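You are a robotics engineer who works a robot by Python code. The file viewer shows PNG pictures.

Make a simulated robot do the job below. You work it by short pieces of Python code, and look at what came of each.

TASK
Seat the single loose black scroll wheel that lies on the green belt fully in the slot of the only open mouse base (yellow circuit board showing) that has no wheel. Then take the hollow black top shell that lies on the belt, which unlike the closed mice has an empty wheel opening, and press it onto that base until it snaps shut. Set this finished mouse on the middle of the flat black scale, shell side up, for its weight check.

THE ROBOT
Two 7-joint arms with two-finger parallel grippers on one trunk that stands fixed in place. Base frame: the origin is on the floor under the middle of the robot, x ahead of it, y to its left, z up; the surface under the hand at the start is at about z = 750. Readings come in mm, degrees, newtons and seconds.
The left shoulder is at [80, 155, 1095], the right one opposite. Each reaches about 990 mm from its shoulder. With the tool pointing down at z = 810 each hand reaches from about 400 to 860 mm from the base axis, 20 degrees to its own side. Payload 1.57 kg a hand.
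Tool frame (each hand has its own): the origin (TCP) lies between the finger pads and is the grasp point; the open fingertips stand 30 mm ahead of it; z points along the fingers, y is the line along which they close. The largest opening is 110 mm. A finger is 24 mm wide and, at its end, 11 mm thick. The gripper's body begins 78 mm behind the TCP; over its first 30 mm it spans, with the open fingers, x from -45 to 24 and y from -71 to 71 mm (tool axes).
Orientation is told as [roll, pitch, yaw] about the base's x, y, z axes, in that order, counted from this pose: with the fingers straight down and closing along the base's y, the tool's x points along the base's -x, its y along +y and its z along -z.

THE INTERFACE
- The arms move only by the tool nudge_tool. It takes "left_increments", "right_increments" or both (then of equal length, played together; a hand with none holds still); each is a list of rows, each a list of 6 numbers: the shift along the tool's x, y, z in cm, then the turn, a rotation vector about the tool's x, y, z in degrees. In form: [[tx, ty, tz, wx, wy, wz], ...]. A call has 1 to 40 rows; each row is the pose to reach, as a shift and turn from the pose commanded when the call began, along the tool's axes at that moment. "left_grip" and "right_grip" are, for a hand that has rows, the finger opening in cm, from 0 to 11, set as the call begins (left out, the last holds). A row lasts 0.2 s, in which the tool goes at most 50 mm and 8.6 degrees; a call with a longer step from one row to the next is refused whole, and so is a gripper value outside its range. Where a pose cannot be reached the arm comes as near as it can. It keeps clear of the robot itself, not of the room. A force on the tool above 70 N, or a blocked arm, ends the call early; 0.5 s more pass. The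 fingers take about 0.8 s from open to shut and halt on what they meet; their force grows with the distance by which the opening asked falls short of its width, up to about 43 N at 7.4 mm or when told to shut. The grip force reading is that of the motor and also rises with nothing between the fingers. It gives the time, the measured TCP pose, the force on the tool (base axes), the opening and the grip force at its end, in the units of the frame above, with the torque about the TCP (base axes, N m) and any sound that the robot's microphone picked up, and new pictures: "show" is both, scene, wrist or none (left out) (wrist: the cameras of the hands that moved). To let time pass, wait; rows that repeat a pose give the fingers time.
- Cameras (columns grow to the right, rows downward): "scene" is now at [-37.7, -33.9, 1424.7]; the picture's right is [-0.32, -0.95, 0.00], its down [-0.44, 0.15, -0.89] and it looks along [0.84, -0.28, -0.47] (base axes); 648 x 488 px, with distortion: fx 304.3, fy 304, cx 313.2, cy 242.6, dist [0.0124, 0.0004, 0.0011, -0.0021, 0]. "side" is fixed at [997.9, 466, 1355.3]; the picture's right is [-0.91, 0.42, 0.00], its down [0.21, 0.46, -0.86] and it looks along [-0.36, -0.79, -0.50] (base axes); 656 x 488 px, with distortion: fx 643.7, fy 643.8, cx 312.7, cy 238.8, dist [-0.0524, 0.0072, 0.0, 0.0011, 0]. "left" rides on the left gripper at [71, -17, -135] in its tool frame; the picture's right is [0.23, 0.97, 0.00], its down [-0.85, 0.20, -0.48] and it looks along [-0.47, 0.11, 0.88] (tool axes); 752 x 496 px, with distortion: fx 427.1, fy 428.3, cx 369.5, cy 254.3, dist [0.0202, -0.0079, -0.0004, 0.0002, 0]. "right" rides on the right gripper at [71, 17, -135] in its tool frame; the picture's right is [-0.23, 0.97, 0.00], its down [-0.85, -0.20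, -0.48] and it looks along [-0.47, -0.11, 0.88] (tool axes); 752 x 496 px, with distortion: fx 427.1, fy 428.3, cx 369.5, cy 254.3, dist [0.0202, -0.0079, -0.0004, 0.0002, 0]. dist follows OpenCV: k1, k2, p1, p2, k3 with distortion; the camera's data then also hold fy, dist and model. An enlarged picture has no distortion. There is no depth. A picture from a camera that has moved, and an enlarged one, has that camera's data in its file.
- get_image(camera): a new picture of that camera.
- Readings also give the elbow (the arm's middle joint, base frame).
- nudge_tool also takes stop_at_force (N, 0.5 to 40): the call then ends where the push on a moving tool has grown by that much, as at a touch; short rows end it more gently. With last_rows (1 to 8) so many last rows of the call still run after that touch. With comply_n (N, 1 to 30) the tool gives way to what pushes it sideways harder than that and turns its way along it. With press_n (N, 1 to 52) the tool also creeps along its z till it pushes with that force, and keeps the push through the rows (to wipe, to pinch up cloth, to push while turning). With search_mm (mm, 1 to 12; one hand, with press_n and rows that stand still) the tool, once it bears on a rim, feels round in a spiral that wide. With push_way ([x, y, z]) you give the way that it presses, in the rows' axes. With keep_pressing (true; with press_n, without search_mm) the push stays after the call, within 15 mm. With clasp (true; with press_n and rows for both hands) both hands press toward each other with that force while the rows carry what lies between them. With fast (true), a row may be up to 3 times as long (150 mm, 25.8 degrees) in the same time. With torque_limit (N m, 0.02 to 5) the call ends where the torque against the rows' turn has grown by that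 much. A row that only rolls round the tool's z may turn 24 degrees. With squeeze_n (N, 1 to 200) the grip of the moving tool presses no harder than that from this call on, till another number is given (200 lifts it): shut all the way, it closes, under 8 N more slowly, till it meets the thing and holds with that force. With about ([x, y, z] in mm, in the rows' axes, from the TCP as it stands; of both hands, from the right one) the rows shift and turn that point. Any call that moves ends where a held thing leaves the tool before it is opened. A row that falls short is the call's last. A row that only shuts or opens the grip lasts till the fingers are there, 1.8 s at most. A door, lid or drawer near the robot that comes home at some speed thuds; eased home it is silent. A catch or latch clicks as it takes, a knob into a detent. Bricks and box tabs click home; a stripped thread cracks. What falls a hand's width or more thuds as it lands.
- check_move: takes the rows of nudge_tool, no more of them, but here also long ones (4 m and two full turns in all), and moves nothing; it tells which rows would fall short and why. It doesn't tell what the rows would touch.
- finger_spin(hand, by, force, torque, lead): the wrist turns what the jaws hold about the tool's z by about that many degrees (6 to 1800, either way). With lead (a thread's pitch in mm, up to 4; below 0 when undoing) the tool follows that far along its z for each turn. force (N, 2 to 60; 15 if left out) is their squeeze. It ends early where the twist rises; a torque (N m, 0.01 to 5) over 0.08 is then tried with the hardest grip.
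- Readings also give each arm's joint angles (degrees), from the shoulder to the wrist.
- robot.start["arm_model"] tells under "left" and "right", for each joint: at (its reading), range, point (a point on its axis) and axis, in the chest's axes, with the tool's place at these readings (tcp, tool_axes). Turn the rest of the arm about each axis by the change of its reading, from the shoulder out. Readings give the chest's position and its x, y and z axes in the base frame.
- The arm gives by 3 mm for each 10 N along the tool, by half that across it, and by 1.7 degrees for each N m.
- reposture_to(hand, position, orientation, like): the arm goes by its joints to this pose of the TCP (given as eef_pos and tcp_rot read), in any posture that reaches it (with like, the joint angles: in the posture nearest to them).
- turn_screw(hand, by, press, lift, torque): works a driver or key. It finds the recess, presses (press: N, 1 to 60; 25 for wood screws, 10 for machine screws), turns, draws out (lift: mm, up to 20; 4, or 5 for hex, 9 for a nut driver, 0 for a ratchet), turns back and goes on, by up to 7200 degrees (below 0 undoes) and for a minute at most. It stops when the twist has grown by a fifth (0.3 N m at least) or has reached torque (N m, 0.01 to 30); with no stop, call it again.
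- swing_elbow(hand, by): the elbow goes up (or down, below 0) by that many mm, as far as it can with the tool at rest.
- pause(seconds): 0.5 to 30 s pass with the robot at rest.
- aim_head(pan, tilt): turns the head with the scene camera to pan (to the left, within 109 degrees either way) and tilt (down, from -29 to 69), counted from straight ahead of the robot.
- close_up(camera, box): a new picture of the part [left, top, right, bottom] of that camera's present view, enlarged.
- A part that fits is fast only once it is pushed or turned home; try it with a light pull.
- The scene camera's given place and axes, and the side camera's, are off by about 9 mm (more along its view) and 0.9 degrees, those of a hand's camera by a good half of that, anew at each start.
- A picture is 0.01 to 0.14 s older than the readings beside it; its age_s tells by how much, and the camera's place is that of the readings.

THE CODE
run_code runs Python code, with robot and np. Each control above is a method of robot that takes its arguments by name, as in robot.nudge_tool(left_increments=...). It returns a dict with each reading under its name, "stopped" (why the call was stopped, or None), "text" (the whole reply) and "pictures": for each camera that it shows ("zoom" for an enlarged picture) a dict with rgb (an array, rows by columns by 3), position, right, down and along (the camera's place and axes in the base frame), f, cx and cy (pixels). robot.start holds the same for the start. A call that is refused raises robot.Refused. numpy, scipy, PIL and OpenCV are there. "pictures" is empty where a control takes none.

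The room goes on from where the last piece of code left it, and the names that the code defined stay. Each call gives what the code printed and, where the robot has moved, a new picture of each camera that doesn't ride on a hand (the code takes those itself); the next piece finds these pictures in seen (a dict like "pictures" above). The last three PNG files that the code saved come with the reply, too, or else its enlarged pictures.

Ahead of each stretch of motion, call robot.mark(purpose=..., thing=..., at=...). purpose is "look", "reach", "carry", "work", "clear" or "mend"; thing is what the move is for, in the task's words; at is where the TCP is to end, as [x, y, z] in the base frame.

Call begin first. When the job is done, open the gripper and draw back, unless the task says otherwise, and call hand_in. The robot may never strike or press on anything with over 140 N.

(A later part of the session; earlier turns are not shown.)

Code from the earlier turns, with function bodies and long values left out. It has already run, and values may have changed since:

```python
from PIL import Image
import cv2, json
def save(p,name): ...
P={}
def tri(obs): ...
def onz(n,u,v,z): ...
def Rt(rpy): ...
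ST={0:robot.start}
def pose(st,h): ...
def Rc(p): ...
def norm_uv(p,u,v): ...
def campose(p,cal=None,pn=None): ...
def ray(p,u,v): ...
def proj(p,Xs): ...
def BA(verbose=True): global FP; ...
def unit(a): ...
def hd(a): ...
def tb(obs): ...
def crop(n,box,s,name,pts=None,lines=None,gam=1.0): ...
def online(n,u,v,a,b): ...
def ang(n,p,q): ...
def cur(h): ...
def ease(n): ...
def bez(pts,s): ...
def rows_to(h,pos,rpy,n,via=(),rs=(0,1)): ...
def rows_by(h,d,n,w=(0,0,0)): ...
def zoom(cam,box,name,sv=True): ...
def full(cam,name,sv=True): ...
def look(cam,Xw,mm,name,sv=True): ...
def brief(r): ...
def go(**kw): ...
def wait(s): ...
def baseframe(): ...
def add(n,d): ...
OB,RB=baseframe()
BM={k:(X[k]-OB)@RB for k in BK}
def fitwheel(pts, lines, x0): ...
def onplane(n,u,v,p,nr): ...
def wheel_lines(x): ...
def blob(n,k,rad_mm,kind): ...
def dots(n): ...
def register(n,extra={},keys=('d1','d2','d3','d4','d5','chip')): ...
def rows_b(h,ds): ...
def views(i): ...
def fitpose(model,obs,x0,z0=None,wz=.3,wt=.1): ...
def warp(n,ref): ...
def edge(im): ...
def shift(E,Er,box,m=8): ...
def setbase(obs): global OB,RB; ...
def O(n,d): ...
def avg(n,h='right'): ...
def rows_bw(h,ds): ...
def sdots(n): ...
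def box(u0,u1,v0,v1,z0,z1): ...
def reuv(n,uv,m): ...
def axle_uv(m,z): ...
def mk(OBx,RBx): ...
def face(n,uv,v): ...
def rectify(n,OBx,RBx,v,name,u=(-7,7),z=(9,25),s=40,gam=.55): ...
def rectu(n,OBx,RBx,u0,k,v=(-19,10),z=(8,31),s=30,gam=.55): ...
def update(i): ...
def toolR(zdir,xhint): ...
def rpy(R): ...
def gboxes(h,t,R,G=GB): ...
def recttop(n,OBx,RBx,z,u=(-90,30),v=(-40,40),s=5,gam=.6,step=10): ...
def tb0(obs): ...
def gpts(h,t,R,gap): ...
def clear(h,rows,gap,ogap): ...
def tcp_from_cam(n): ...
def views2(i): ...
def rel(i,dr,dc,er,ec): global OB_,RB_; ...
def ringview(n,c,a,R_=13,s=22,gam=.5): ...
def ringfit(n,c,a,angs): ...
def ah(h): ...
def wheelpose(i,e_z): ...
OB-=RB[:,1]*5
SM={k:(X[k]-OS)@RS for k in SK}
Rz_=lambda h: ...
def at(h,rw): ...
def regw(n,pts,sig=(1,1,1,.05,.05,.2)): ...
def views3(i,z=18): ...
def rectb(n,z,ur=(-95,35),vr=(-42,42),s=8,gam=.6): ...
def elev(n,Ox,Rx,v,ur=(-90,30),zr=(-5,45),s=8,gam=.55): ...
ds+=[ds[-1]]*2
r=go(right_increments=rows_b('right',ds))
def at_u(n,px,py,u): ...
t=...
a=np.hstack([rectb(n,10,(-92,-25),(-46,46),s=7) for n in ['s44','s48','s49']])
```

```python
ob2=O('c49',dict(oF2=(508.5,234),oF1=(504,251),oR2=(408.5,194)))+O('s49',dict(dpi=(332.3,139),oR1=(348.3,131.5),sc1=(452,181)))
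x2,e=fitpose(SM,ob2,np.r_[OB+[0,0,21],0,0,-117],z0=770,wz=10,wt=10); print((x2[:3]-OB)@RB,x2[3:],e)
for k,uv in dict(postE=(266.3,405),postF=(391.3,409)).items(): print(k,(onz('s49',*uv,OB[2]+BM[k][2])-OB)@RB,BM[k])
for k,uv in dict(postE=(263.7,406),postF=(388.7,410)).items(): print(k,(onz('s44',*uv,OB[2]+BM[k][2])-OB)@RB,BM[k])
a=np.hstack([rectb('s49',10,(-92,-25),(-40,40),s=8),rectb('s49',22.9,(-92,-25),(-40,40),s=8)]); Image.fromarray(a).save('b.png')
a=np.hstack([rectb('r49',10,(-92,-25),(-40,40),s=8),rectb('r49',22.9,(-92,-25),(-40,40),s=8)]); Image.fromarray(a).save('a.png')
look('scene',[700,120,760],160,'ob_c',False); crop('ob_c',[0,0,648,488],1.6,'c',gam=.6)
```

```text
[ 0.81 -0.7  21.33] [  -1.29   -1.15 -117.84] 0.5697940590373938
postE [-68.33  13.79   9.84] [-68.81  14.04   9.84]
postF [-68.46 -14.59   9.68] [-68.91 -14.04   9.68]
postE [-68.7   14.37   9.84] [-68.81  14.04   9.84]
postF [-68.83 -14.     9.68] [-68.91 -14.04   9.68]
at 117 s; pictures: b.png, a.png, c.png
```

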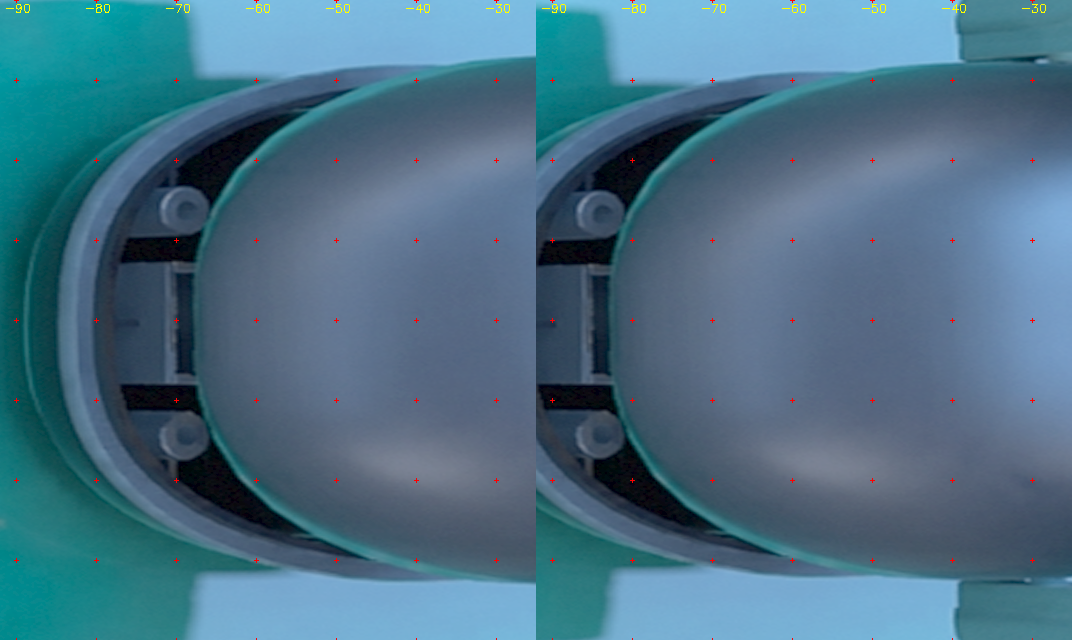

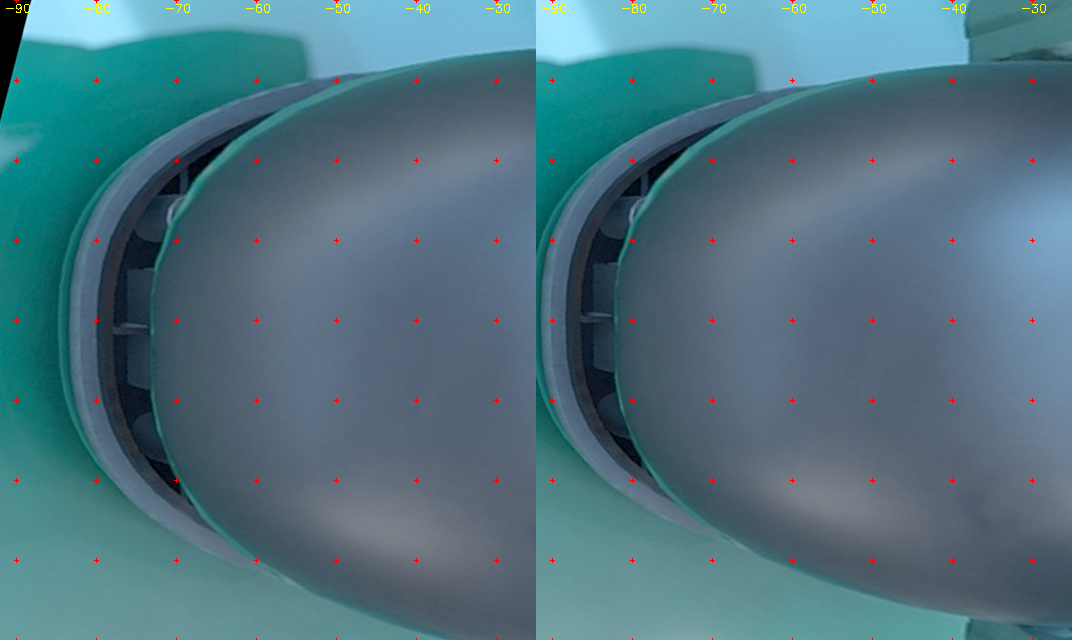

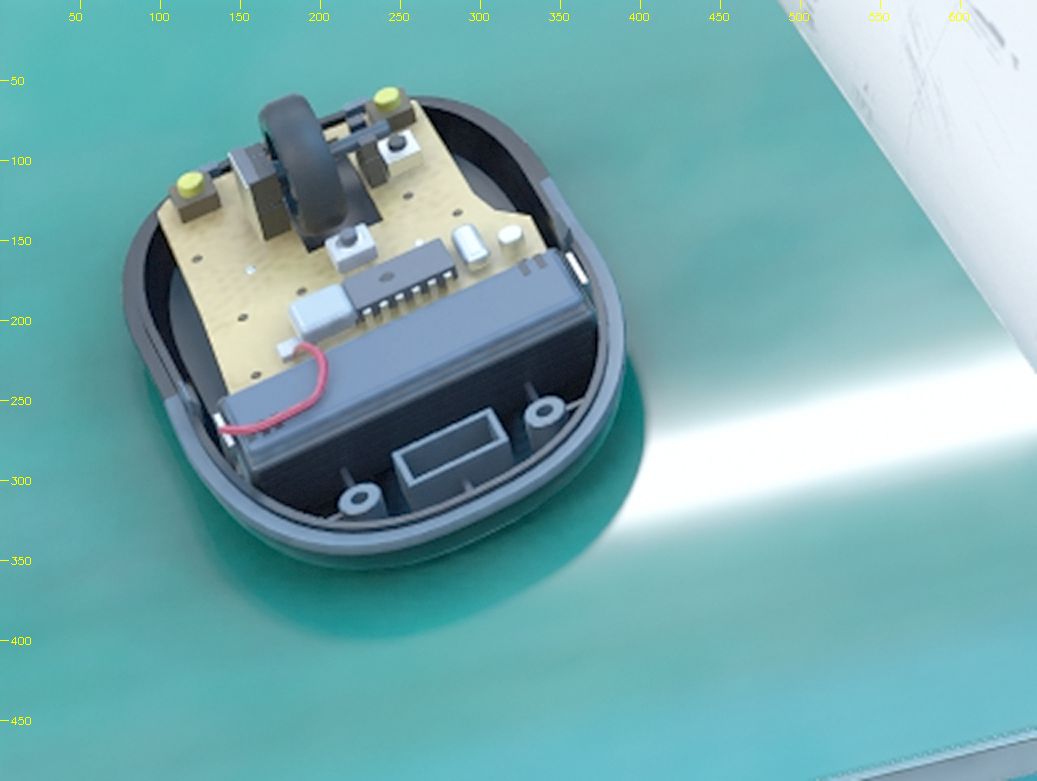

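```python
OB=OB+RB@[0.37,-0.5,0]
t,_=cur('right')
robot.mark(purpose="mend",thing="set the top shell back on the base, as it had not snapped",at=[float(v) for v in t+[0,0,-12.5]])
ds=[[0,-0.2*min(1,z/5),-z] for z in [1.5,4,6,7.5,8.5,9.2]]
r=go(right_increments=rows_b('right',ds),stop_at_force=2.5)
print(r['stopped'])
views3(50,z=22)
a=np.hstack([rectb('s50',10,(-92,-25),(-40,40),s=8),rectb('s50',13.7,(-92,-25),(-40,40),s=8)]); Image.fromarray(a).save('r.png')
```

```text
time: 118.8
left_eef_pos: [609.5, 230.5, 927.3]
left_tcp_rot: [-0.4, 5.2, 35.0]
left_ft_force: [0.1, -0.5, -0.4]
left_torque: [-0.04, 0.03, 0.02]
left_finger_gap: 85.9
left_grasp_force: 0.1
left_joint angles: [1.7, 36.6, -8.9, 95.6, -1.4, 51.1, 27.3]
right_eef_pos: [677.6, -177.2, 793.7]
right_tcp_rot: [0.1, -24.9, -116.9]
right_ft_force: [-0.2, 0.5, 1.7]
right_torque: [-0.08, 0.04, 0.01]
right_finger_gap: 63.3
right_grasp_force: 41.3
right_joint angles: [-32.6, 78.7, -56.5, 71.3, 28.9, 62.6, 105.7]
right joints allow a turn about the tool's z of: [80.0, -320.0]
None
at 119 s; pictures: scene, side, s.png, c.png, r.png
```

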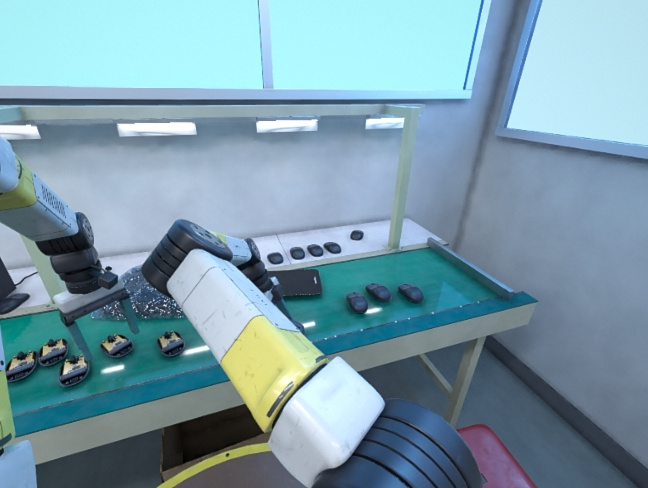

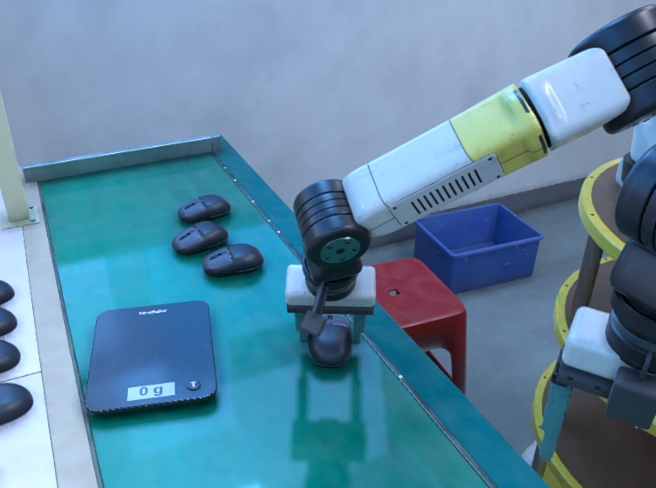

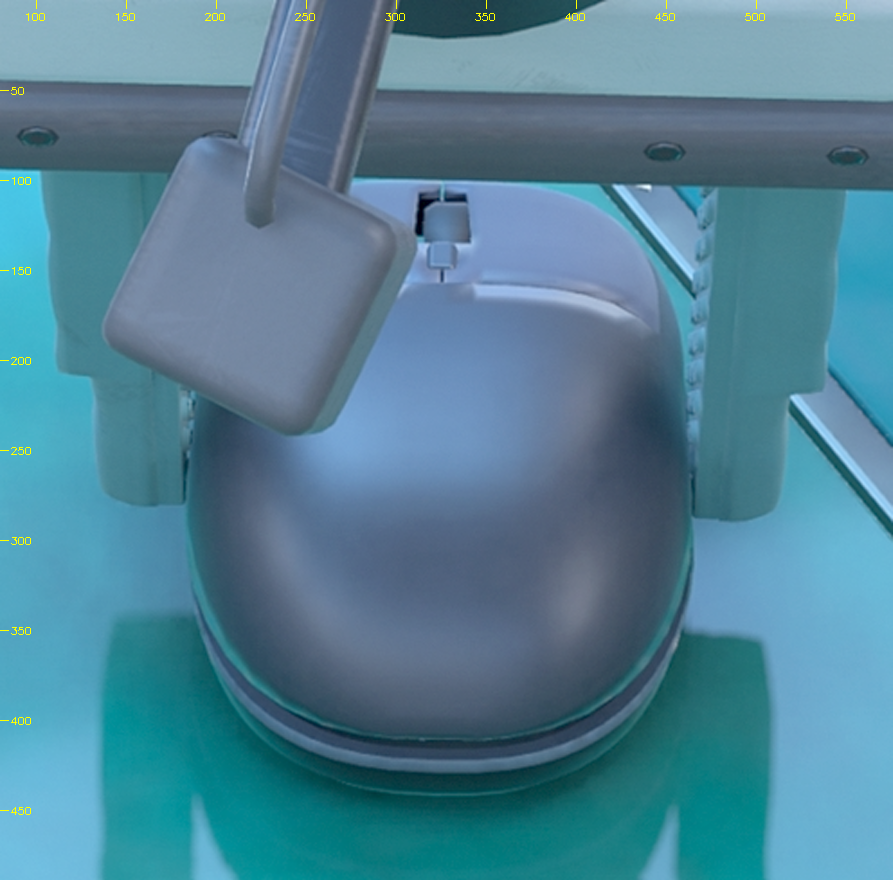

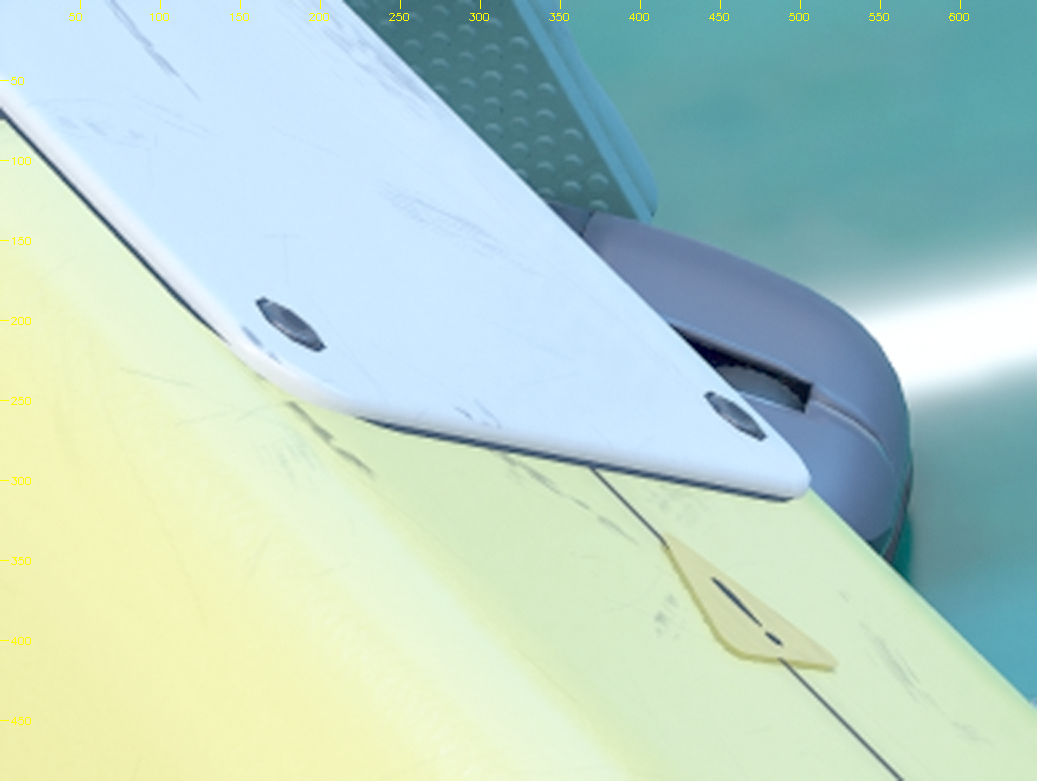

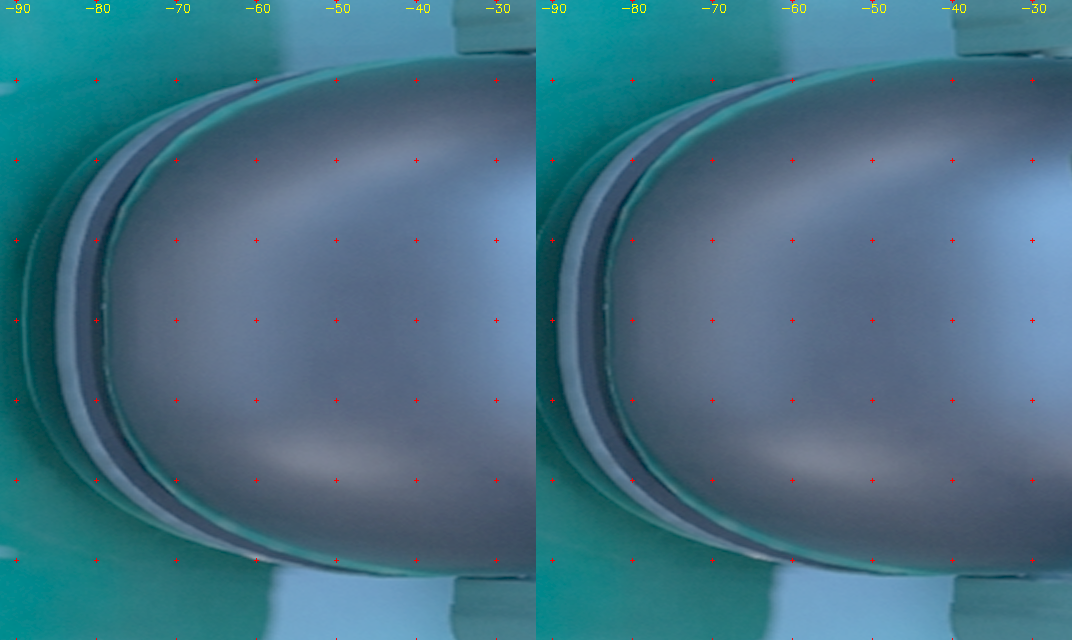

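```python
ds=[[0,-0.3,0],[0,-0.65,0],[0,-0.65,-0.2],[0,-0.65,-0.2],[0,-0.65,-0.2]]
r=go(right_increments=rows_b('right',ds),stop_at_force=4)
print(r['stopped'])
def ftb(r): 
    F=np.array(r.get('right_mean force',r['right_ft_force']))@RB; T=np.array(r['right_torque'])@RB; print('F',F,'T',T)
ftb(r)
def v4(i,z):
    views3(i,z=22)
    a=np.hstack([rectb(f's{i}',10,(-92,-25),(-40,40),s=8),rectb(f's{i}',z,(-92,-25),(-40,40),s=8)]); Image.fromarray(a).save('r.png')
    crop(f's{i}',[285,95,370,170],10,'s',gam=.6)
v4(51,13)
```

```text
time: 120.0
left_eef_pos: [609.6, 230.5, 927.3]
left_tcp_rot: [-0.4, 5.2, 35.0]
left_ft_force: [-0.5, 0.5, 0.0]
left_mean force: [0.51, 0.03, -0.35]
left_torque: [-0.02, 0.0, -0.02]
left_finger_gap: 85.9
left_grasp_force: 0.1
left_joint angles: [1.7, 36.6, -8.9, 95.6, -1.4, 51.1, 27.3]
right_eef_pos: [677.5, -177.4, 794.1]
right_tcp_rot: [0.1, -24.8, -116.9]
right_ft_force: [-0.1, 0.0, -0.4]
right_mean force: [-0.39, 0.15, -0.11]
right_torque: [-0.01, 0.0, -0.01]
right_finger_gap: 63.3
right_grasp_force: 42.6
right_joint angles: [-32.6, 78.7, -56.5, 71.5, 28.9, 62.4, 105.7]
right joints allow a turn about the tool's z of: [80.0, -320.0]
None
F [ 0.04 -0.42 -0.11] T [ 0.   -0.01 -0.01]
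at 120 s; pictures: scene, side, c.png, r.png, s.png
```

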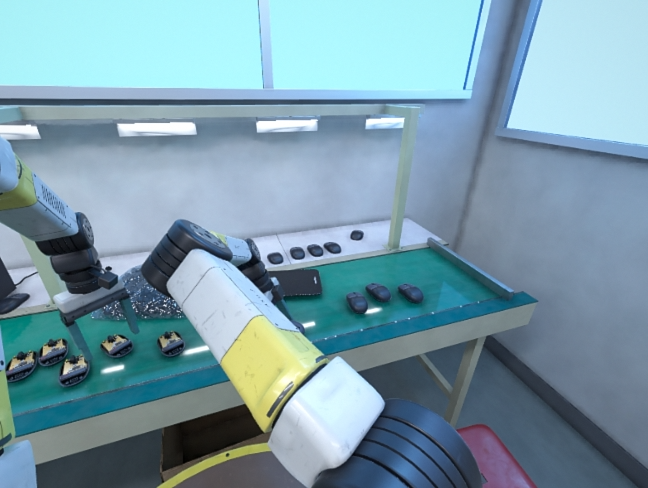

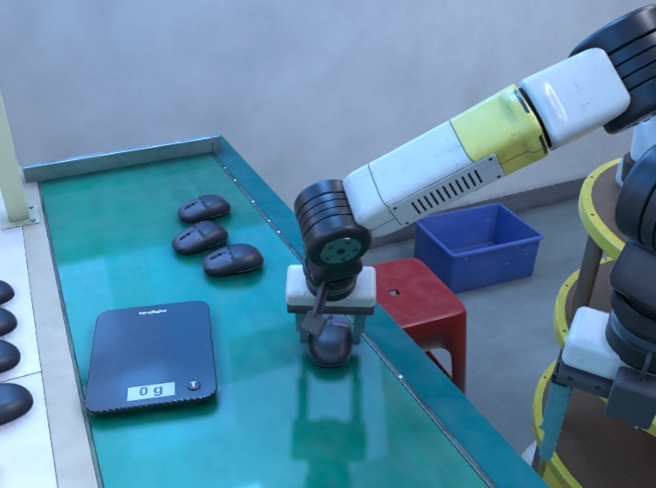

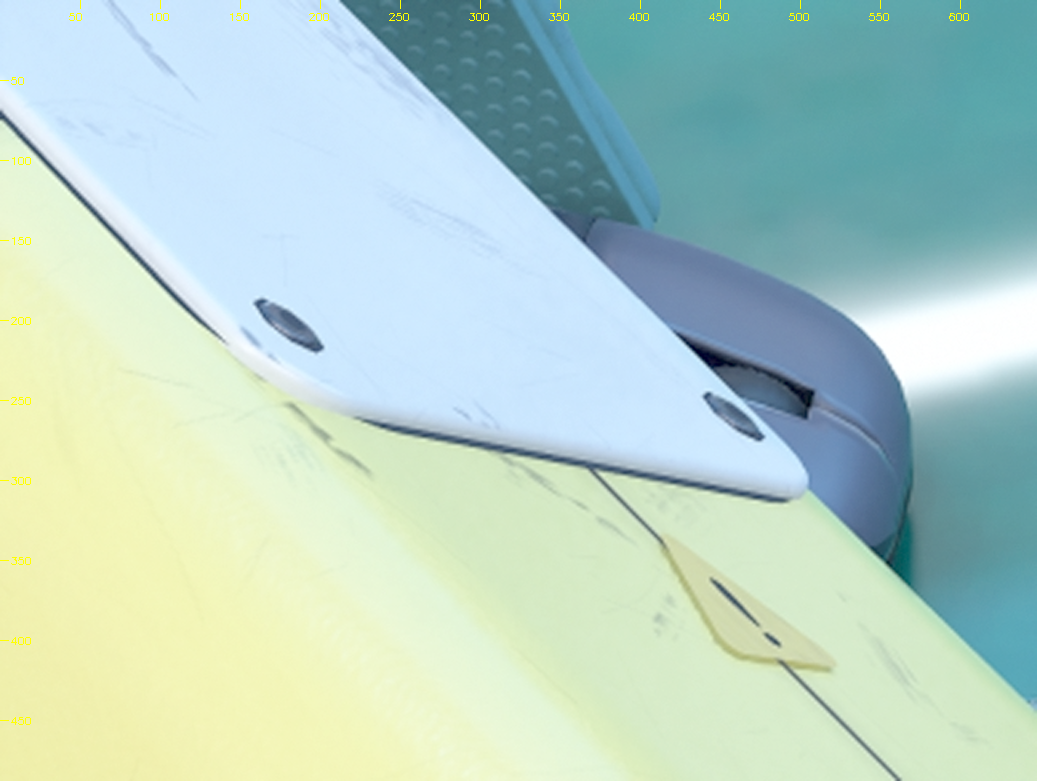

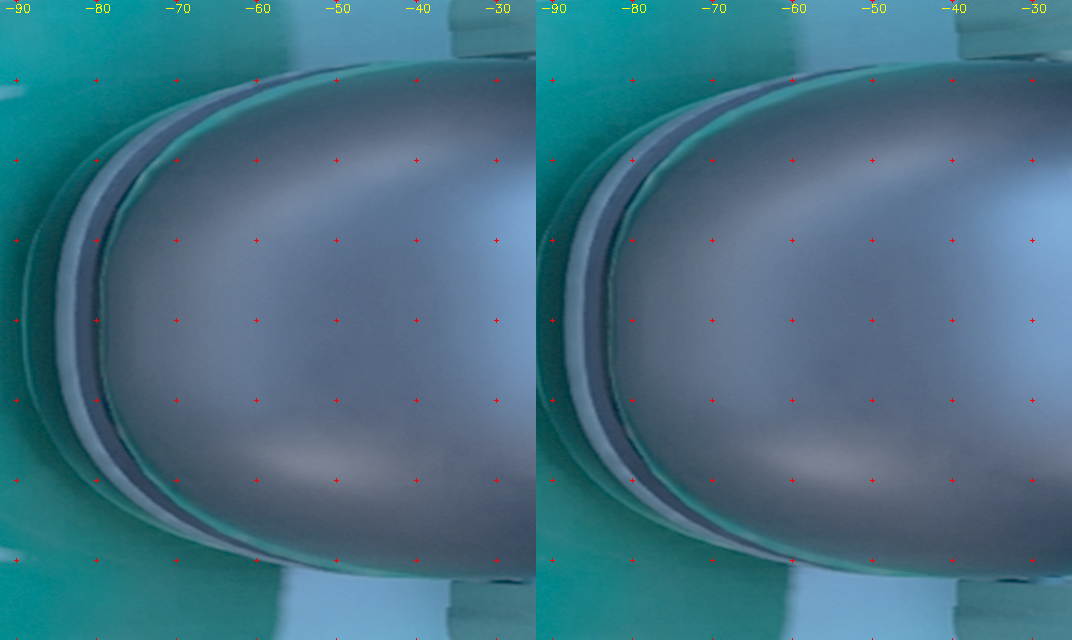

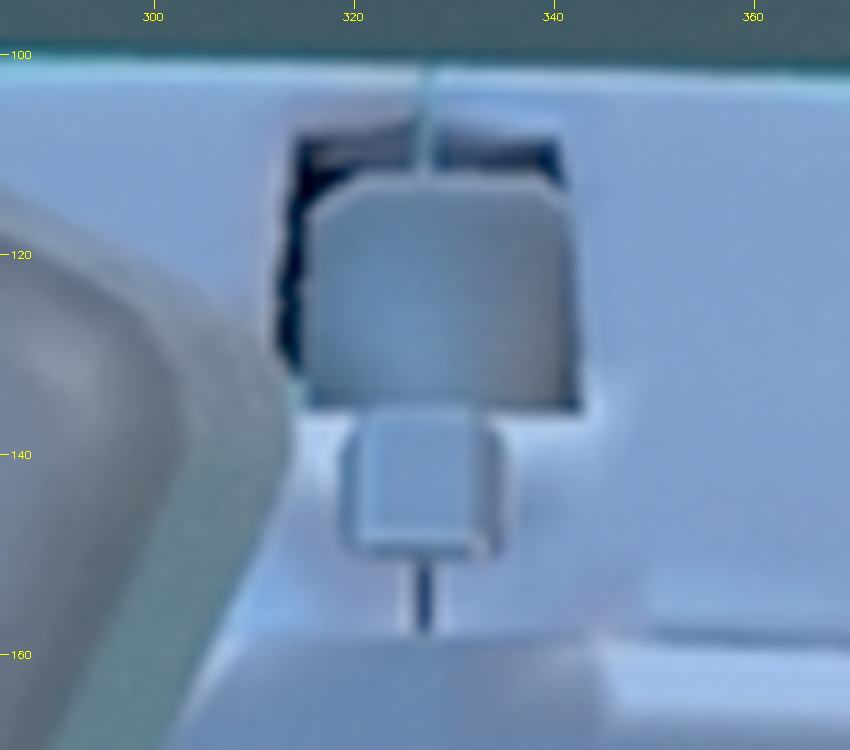

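```python
for st in range(20,len(ST)):
    s=ST[st]; F=np.array(s['right_ft_force'])@RB; t=(np.array(s['right_eef_pos'])-OB)@RB
    print(st,s['time'],t,'F',F,'T',np.array(s['right_torque'])@RB,'gap',s['right_finger_gap'],'Lgap',s['left_finger_gap'],'LF',np.array(s['left_ft_force'])@RB,(s['stopped'] or '')[:20])
print([(k,P[k]['st']) for k in P if k[0] in 'rlsc' and P[k].get('st',0)>=27 and P[k].get('st',0)<=40])
ims=[cv2.resize((255*(np.asarray(P[n]['rgb'])/255.)**.6).astype(np.uint8),(564,372)) for n in ['r31b','r32b','r33b','r34b','r35b','r36b']]
Image.fromarray(np.vstack([np.hstack(ims[:2]),np.hstack(ims[2:4]),np.hstack(ims[4:])])).save('a.png')
```

```text
20 52.6 [-6.75 -9.07 46.34] F [-0.22 -0.23  0.1 ] T [-0.04 -0.04 -0.02] gap 22.0 Lgap 81.7 LF [ 0.27  0.36 -0.2 ] 
21 55.2 [-6.44 -8.8  46.44] F [ 1.54  2.47 -0.2 ] T [ 0.1  -0.06  0.03] gap 22.0 Lgap 64.2 LF [-2.09 -1.85  0.5 ] 
22 56.7 [-6.66 -8.58 46.54] F [2.58 1.54 0.7 ] T [ 0.01 -0.1   0.02] gap 22.0 Lgap 64.2 LF [-2.76 -1.41 -0.6 ] 
23 58.2 [-5.33 -7.   46.74] F [ 1.21 -0.62  0.2 ] T [-0.02 -0.   -0.03] gap 22.0 Lgap 64.2 LF [-0.82  1.6  -0.1 ] 
24 61.0 [-3.7  -4.26 46.94] F [-0.08 -6.44  0.8 ] T [-0.12 -0.01  0.04] gap 22.0 Lgap 64.0 LF [ 0.23  5.06 -0.2 ] 
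25 63.0 [-4.26 -1.4  46.74] F [ 0.52 -8.72  6.  ] T [-0.17 -0.01 -0.04] gap 22.0 Lgap 63.7 LF [-1.04  6.88 -0.4 ] 
26 64.7 [-4.96 -3.33 46.14] F [-1.01 -2.42 -0.2 ] T [-0.08 -0.02 -0.01] gap 22.0 Lgap 63.6 LF [-0.02  2.68  0.2 ] 
27 66.6 [-4.73 -4.45 47.14] F [-0.27 -4.97  0.4 ] T [-0.1   0.04  0.  ] gap 22.0 Lgap 63.6 LF [0.37 3.45 0.1 ] 
28 68.8 [-3.28 -0.9  46.84] F [ 1.82 -4.23 -0.2 ] T [-0.09 -0.01  0.04] gap 22.0 Lgap 63.4 LF [-1.38  5.13  0.6 ] 
29 69.5 [-3.24 -0.55 47.04] F [ 2.4  -3.38  0.5 ] T [-0.12  0.01  0.04] gap 22.0 Lgap 63.1 LF [-1.64  3.65 -0.4 ] 
30 70.6 [-1.8  -2.06 47.94] F [ 0.84 -4.51  1.6 ] T [-0.13  0.01 -0.04] gap 21.6 Lgap 63.1 LF [-0.67  4.82  0.5 ] 
31 72.8 [-2.99  1.6  47.14] F [-0.24 -8.54  1.2 ] T [-0.22  0.02 -0.02] gap 21.6 Lgap 63.1 LF [ 0.38  8.5  -0.8 ] 
32 75.2 [-2.07  4.2  47.64] F [ -1.37 -13.16   2.1 ] T [-0.37 -0.03  0.02] gap 21.6 Lgap 63.1 LF [ 0.69 13.38 -0.2 ] 
33 77.4 [-1.92  7.42 46.94] F [ -0.93 -17.32   1.5 ] T [-0.47  0.09  0.12] gap 21.6 Lgap 63.1 LF [ 0.4  16.15  0.6 ] 
34 79.8 [-0.75 11.95 49.04] F [  0.08 -20.84   1.9 ] T [-0.62  0.09  0.13] gap 21.6 Lgap 63.1 LF [-0.13 21.15 -2.3 ] 
35 81.9 [-0.46  3.46 47.54] F [ 0.77 -6.12  1.  ] T [-0.18  0.02  0.06] gap 21.6 Lgap 63.1 LF [ 0.13  5.68 -1.3 ] 
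36 83.6 [ 0.84 -2.39 46.54] F [-0.26  4.47  0.5 ] T [ 0.09 -0.02  0.05] gap 21.6 Lgap 63.1 LF [-0.33 -3.09  0.4 ] 
37 84.2 [ 0.61 -0.6  46.34] F [ 0.72 -0.75  3.4 ] T [-0.03  0.05  0.18] gap 21.6 Lgap 63.1 LF [-1.03  0.04 -1.2 ] 
38 86.6 [ 5.54 -2.8  85.34] F [ 0.09 -0.18  0.2 ] T [-0.04  0.01  0.  ] gap 31.6 Lgap 63.1 LF [ 0.09  0.27 -0.3 ] 
39 92.7 [ 5.14 -3.12 85.14] F [ 0.27 -0.31 -0.1 ] T [-0.    0.02  0.  ] gap 31.6 Lgap 85.9 LF [-0.13 -0.4   0.  ] 
40 95.6 [-161.73  -23.72   65.64] F [-0.49 -0.14  0.3 ] T [ 0.    0.01 -0.03] gap 86.4 Lgap 85.9 LF [-0.54  0.17 -0.5 ] 
41 97.5 [-163.62  -16.05   35.44] F [-1.39  0.53  0.1 ] T [-0.   -0.04  0.04] gap 86.4 Lgap 85.9 LF [ 0.04  0.58 -0.3 ] 
42 100.0 [-162.59  -16.31   33.64] F [-0.4  -0.76 -0.1 ] T [-0.01  0.   -0.03] gap 63.0 Lgap 85.9 LF [-0.09  0.18 -0.4 ] 
43 106.3 [-45.17   1.75  61.54] F [-0.54  0.4   0.5 ] T [-0.02  0.04 -0.03] gap 63.0 Lgap 85.9 LF [ 0.54 -0.17  0.2 ] 
44 108.1 [-44.03  -0.7   49.04] F [-0.4  -0.09  0.1 ] T [-0.01 -0.    0.  ] gap 63.0 Lgap 85.9 LF [-0.31 -0.49 -0.6 ] 
45 110.9 [-42.6    0.25  43.64] F [-0.67  0.22  1.1 ] T [ 0.06 -0.04 -0.01] gap 63.0 Lgap 85.9 LF [-0.19  0.8   0.8 ] stopped in row 10 (r
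46 113.5 [-41.58   0.43  43.14] F [-2.09 -1.4  20.3 ] T [-0.1   0.   -0.04] gap 63.3 Lgap 85.9 LF [-0.05  0.54  0.2 ] 
47 115.3 [-41.58   0.88  42.84] F [-1.93 -4.58 39.5 ] T [-0.26 -0.06 -0.06] gap 63.3 Lgap 85.9 LF [ 0.67 -0.22 -0.7 ] 
48 117.4 [-41.53  -0.1   55.64] F [-0.3  -1.39  0.9 ] T [ 0.01 -0.   -0.01] gap 63.3 Lgap 85.9 LF [-0.14  0.49 -0.7 ] 
49 118.8 [-41.58   1.1   44.84] F [-0.35 -0.41  1.7 ] T [ 0.   -0.09  0.01] gap 63.3 Lgap 85.9 LF [ 0.4   0.32 -0.4 ] 
50 120.0 [-41.36   1.11  45.24] F [ 0.05 -0.09 -0.4 ] T [ 0.   -0.01 -0.01] gap 63.3 Lgap 85.9 LF [-0.22 -0.67  0.  ] 
[('c27', 27), ('r27', 27), ('r27b', 27), ('c28', 28), ('r28', 28), ('r28b', 28), ('l28', 28), ('c28b', 28), ('c30', 30), ('r30', 30), ('r30b', 30), ('c31', 31), ('r31', 31), ('r31b', 31), ('c32', 32), ('r32', 32), ('r32b', 32), ('c33', 33), ('r33', 33), ('r33b', 33), ('c34', 34), ('r34', 34), ('r34b', 34), ('c35', 35), ('r35', 35), ('r35b', 35), ('c36', 36), ('r36', 36), ('r36b', 36), ('r38', 38), ('l38', 38), ('c38', 38), ('ssh2', 38), ('sm', 38), ('s39', 39), ('c39', 39), ('r39', 39), ('s39w', 39), ('r40', 40), ('r40b', 40), ('s40', 40)]
at 120 s; pictures: a.png
```

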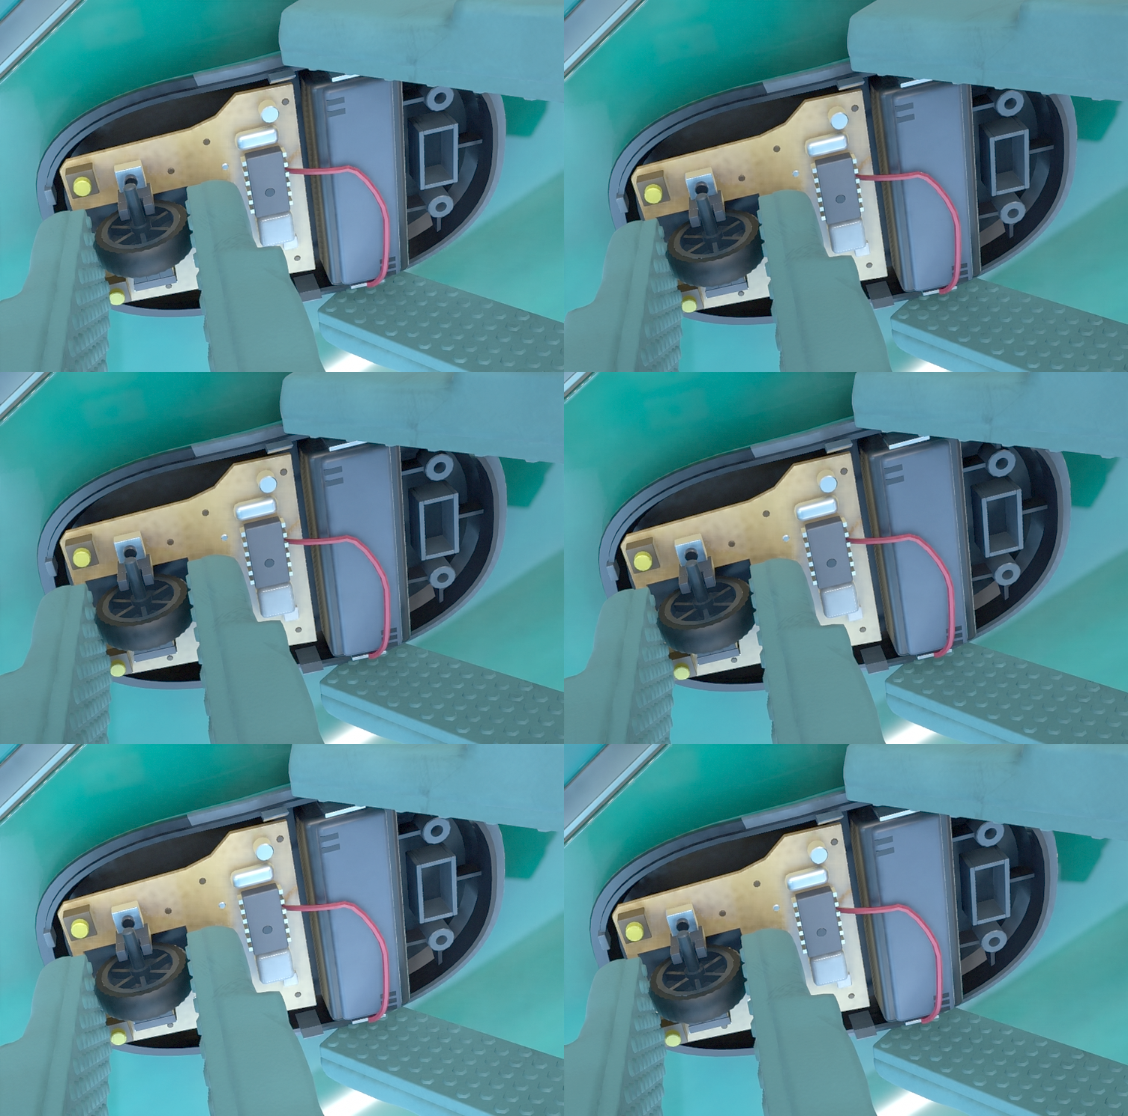

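```python
cs={'r31b':(130,182),'r32b':(138,190),'r33b':(130,181),'r34b':(127,183),'r35b':(128,178),'r36b':(119,182)}
ims=[]
for n,(x,y) in cs.items():
    x=int(x*752/564); y=int(y*752/564)
    im=(255*(np.asarray(P[n]['rgb'])/255.)**.5).astype(np.uint8)[y-35:y+145,x-45:x+45]
    ims.append(cv2.resize(im,None,fx=4,fy=4,interpolation=cv2.INTER_CUBIC))
Image.fromarray(np.hstack(ims[:3])).save('a.png'); Image.fromarray(np.hstack(ims[3:])).save('b.png')
crop('s39w',[0,0,656,488],1.5,'c',gam=.6)
```

```text
at 120 s; pictures: a.png, b.png, c.png
```

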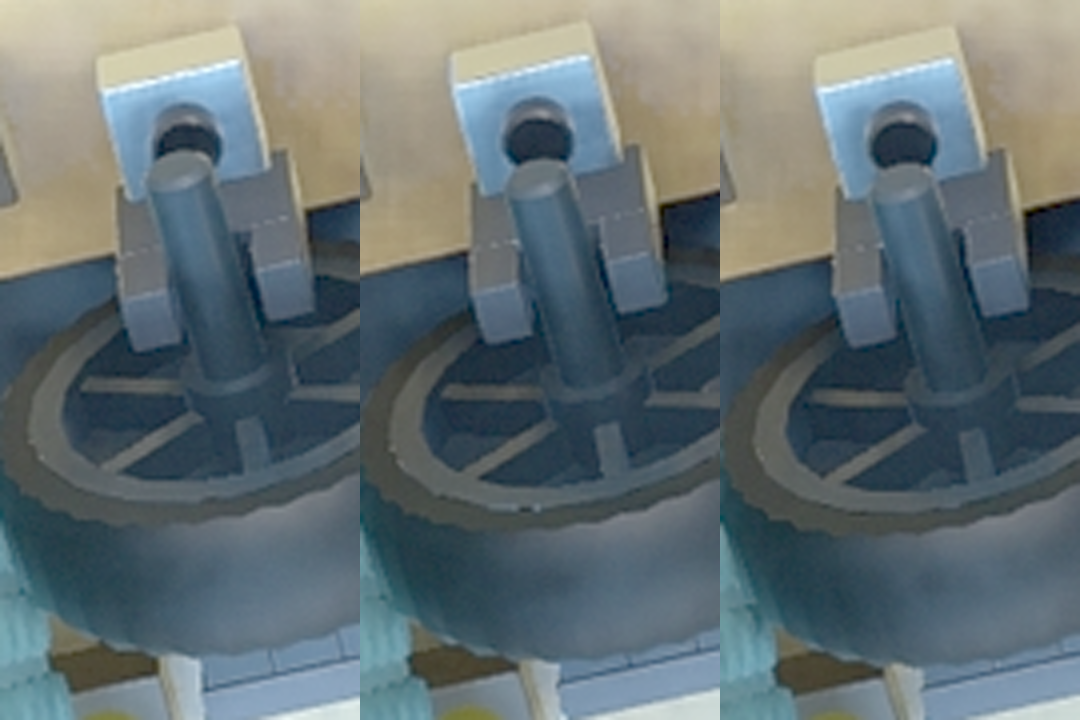

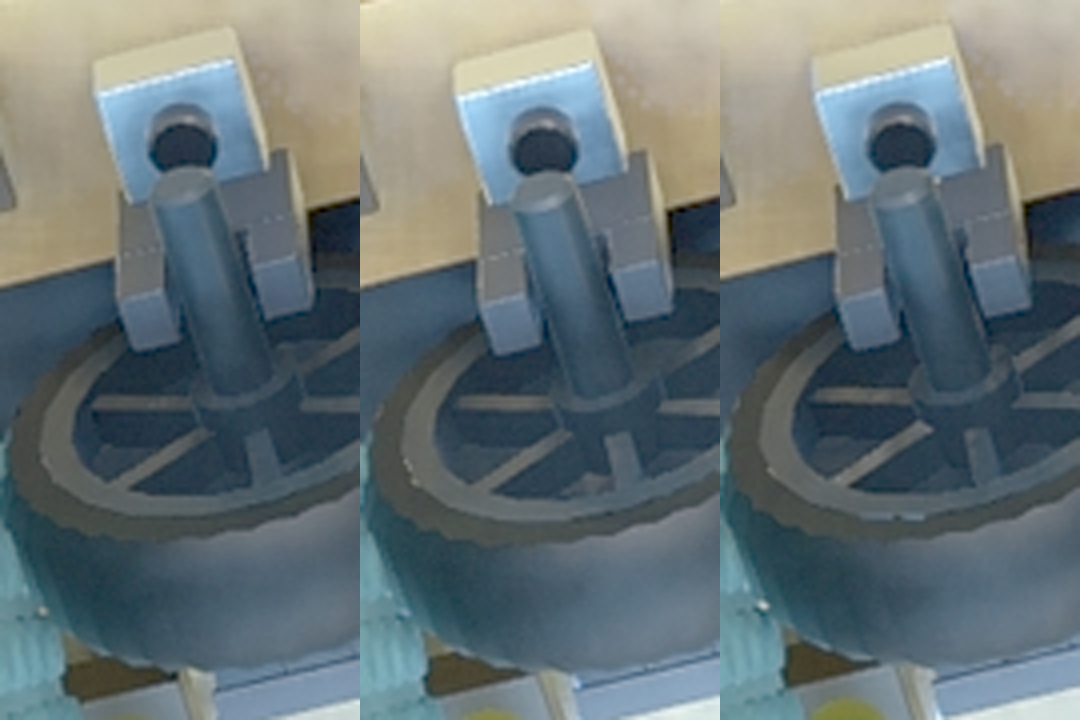

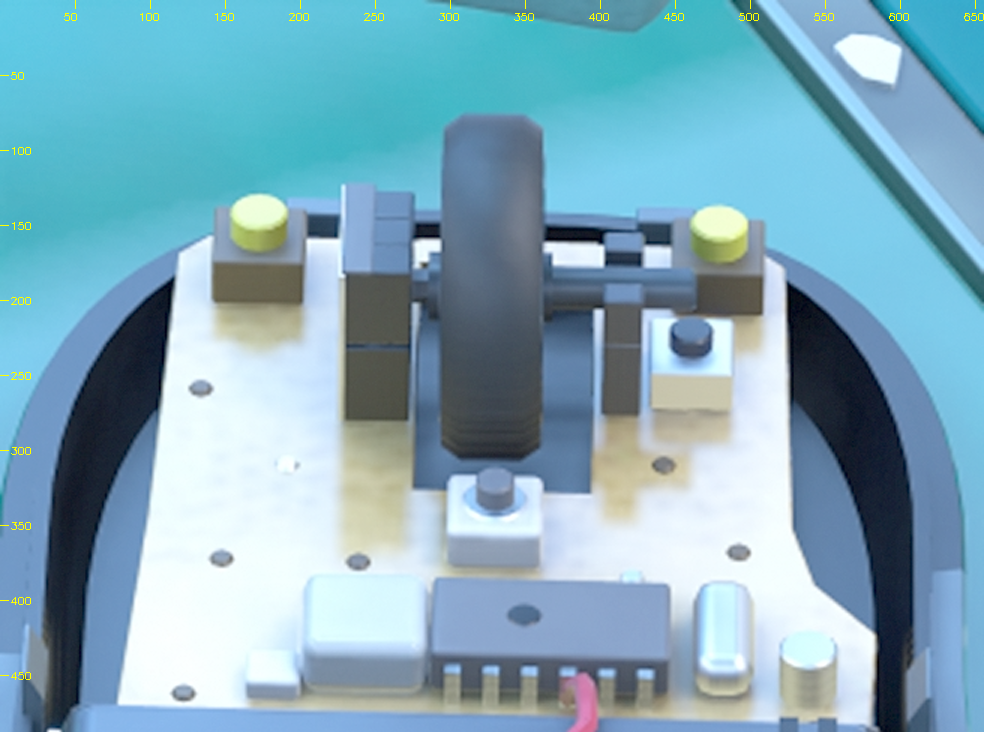

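```python
ds=[[0,-0.2*min(1,z/1),-z] for z in np.arange(0.5,5.1,0.5)]
r=go(right_increments=rows_b('right',ds),stop_at_force=4)
print(r['stopped']); ftb(r)
v4(52,10.5)
look('right',OB+RB@[-82,0,10],60,'r52b',False); crop('r52b',[0,0,752,496],1.4,'c',gam=.6)
```

```text
time: 122.0
left_eef_pos: [609.6, 230.5, 927.3]
left_tcp_rot: [-0.4, 5.2, 35.0]
left_ft_force: [-0.8, -0.2, 0.5]
left_torque: [0.01, 0.01, 0.01]
left_finger_gap: 85.9
left_grasp_force: 0.0
left_joint angles: [1.7, 36.6, -8.9, 95.6, -1.4, 51.1, 27.3]
right_eef_pos: [676.2, -178.1, 792.2]
right_tcp_rot: [0.1, -24.8, -116.9]
right_ft_force: [0.0, 0.3, 0.6]
right_torque: [-0.03, 0.04, 0.01]
right_finger_gap: 63.3
right_grasp_force: 41.8
right_joint angles: [-32.6, 78.7, -56.4, 71.6, 28.9, 62.3, 105.7]
right joints allow a turn about the tool's z of: [80.0, -320.0]
stopped in row 7 (right hand): the force on the tool changed by as much as was asked; the commanded pose now lies on the row's line, as far along as the tool got
stopped in row 7 (right hand): the force on the tool changed by as much as was asked; the commanded pose now lies on the row's line, as far along as the tool got
F [-0.27 -0.14  0.6 ] T [-0.02 -0.04  0.01]
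at 122 s; pictures: scene, side, r.png, s.png, c.png
```

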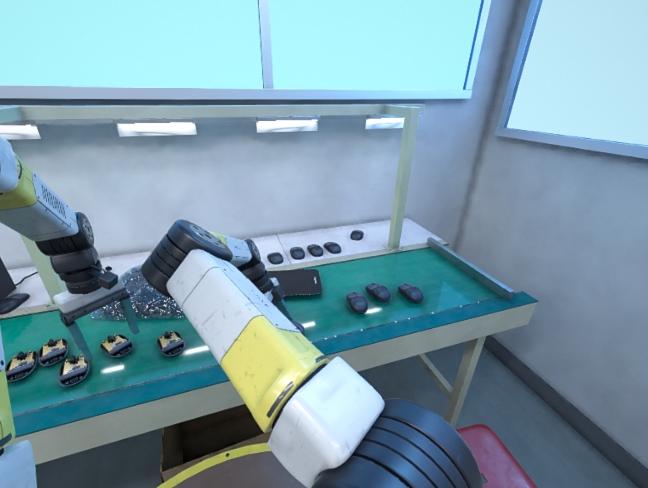

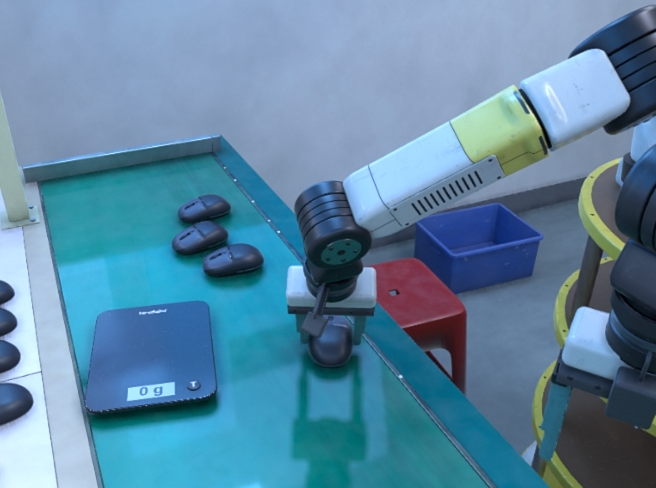

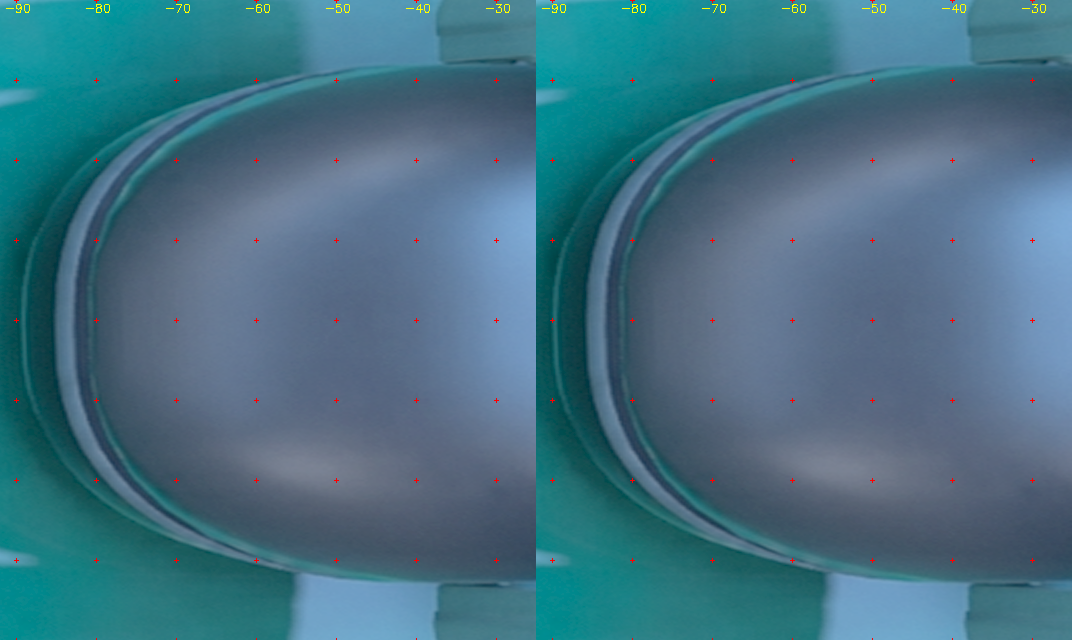

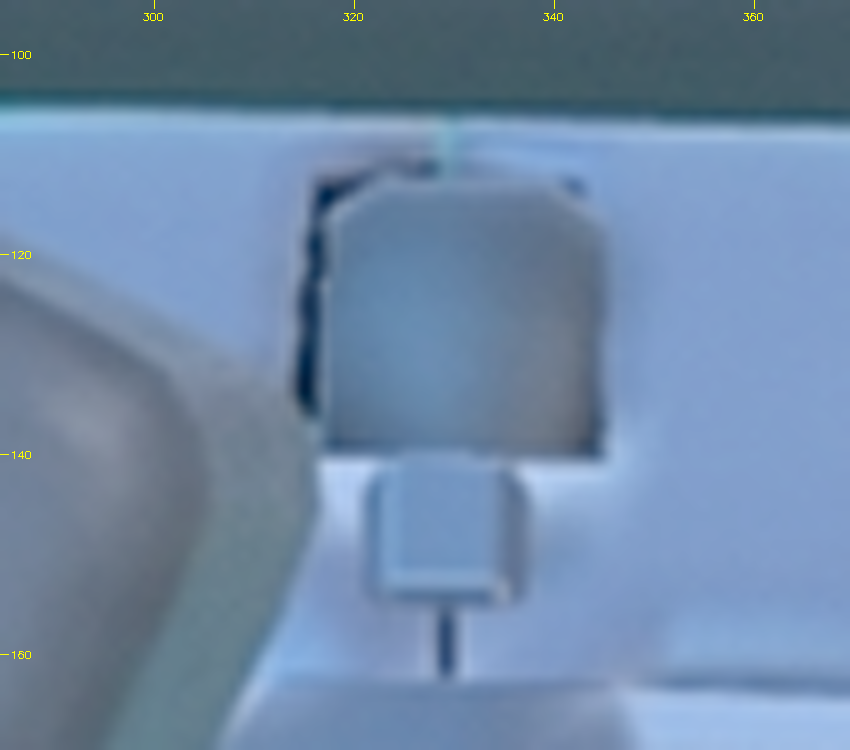

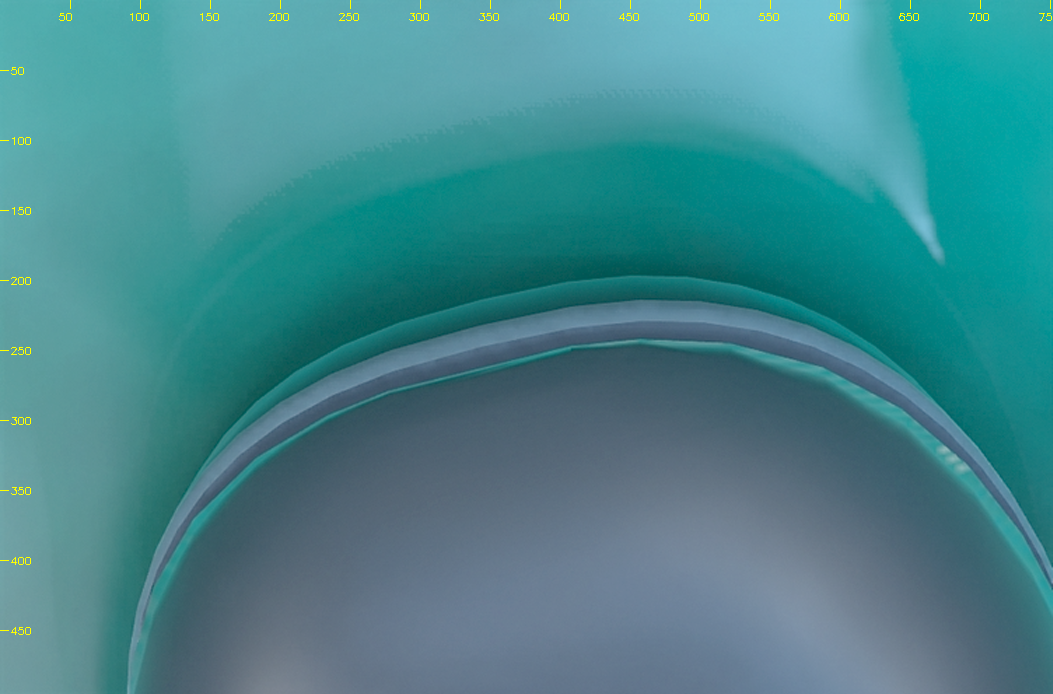

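```python
t,_=cur('right')
robot.mark(purpose="mend",thing="re-grip the top shell higher, clear of the base's rim",at=[float(v) for v in t+RB@[5,0,4]])
r=go(right_increments=rows_b('right',[[0,0,0],[0,0,0],[0,0,0],[1.5,0,1.2],[3.8,0,3.2],[5,0,4.2]]),right_grip=7.2)
print(r['stopped']); ftb(r)
views3(53,z=22)
look('right',OB+RB@[-82,0,10],60,'r53b',False); crop('r53b',[0,0,752,496],1.4,'r',gam=.6)
```

```text
time: 124.0
left_eef_pos: [609.6, 230.5, 927.3]
left_tcp_rot: [-0.4, 5.2, 35.0]
left_ft_force: [-0.1, 0.4, -0.2]
left_torque: [0.0, 0.01, -0.01]
left_finger_gap: 85.9
left_grasp_force: 0.2
left_joint angles: [1.7, 36.6, -8.9, 95.6, -1.4, 51.1, 27.3]
right_eef_pos: [672.4, -181.1, 798.5]
right_tcp_rot: [0.1, -24.9, -116.9]
right_ft_force: [-0.6, -0.1, 0.0]
right_torque: [0.0, -0.02, -0.02]
right_finger_gap: 72.0
right_grasp_force: 0.2
right_joint angles: [-32.7, 78.1, -56.5, 72.6, 28.7, 62.0, 105.2]
right joints allow a turn about the tool's z of: [80.0, -320.0]
None
F [ 0.36 -0.49  0.  ] T [ 0.02  0.01 -0.02]
at 124 s; pictures: scene, side, s.png, c.png, r.png
```

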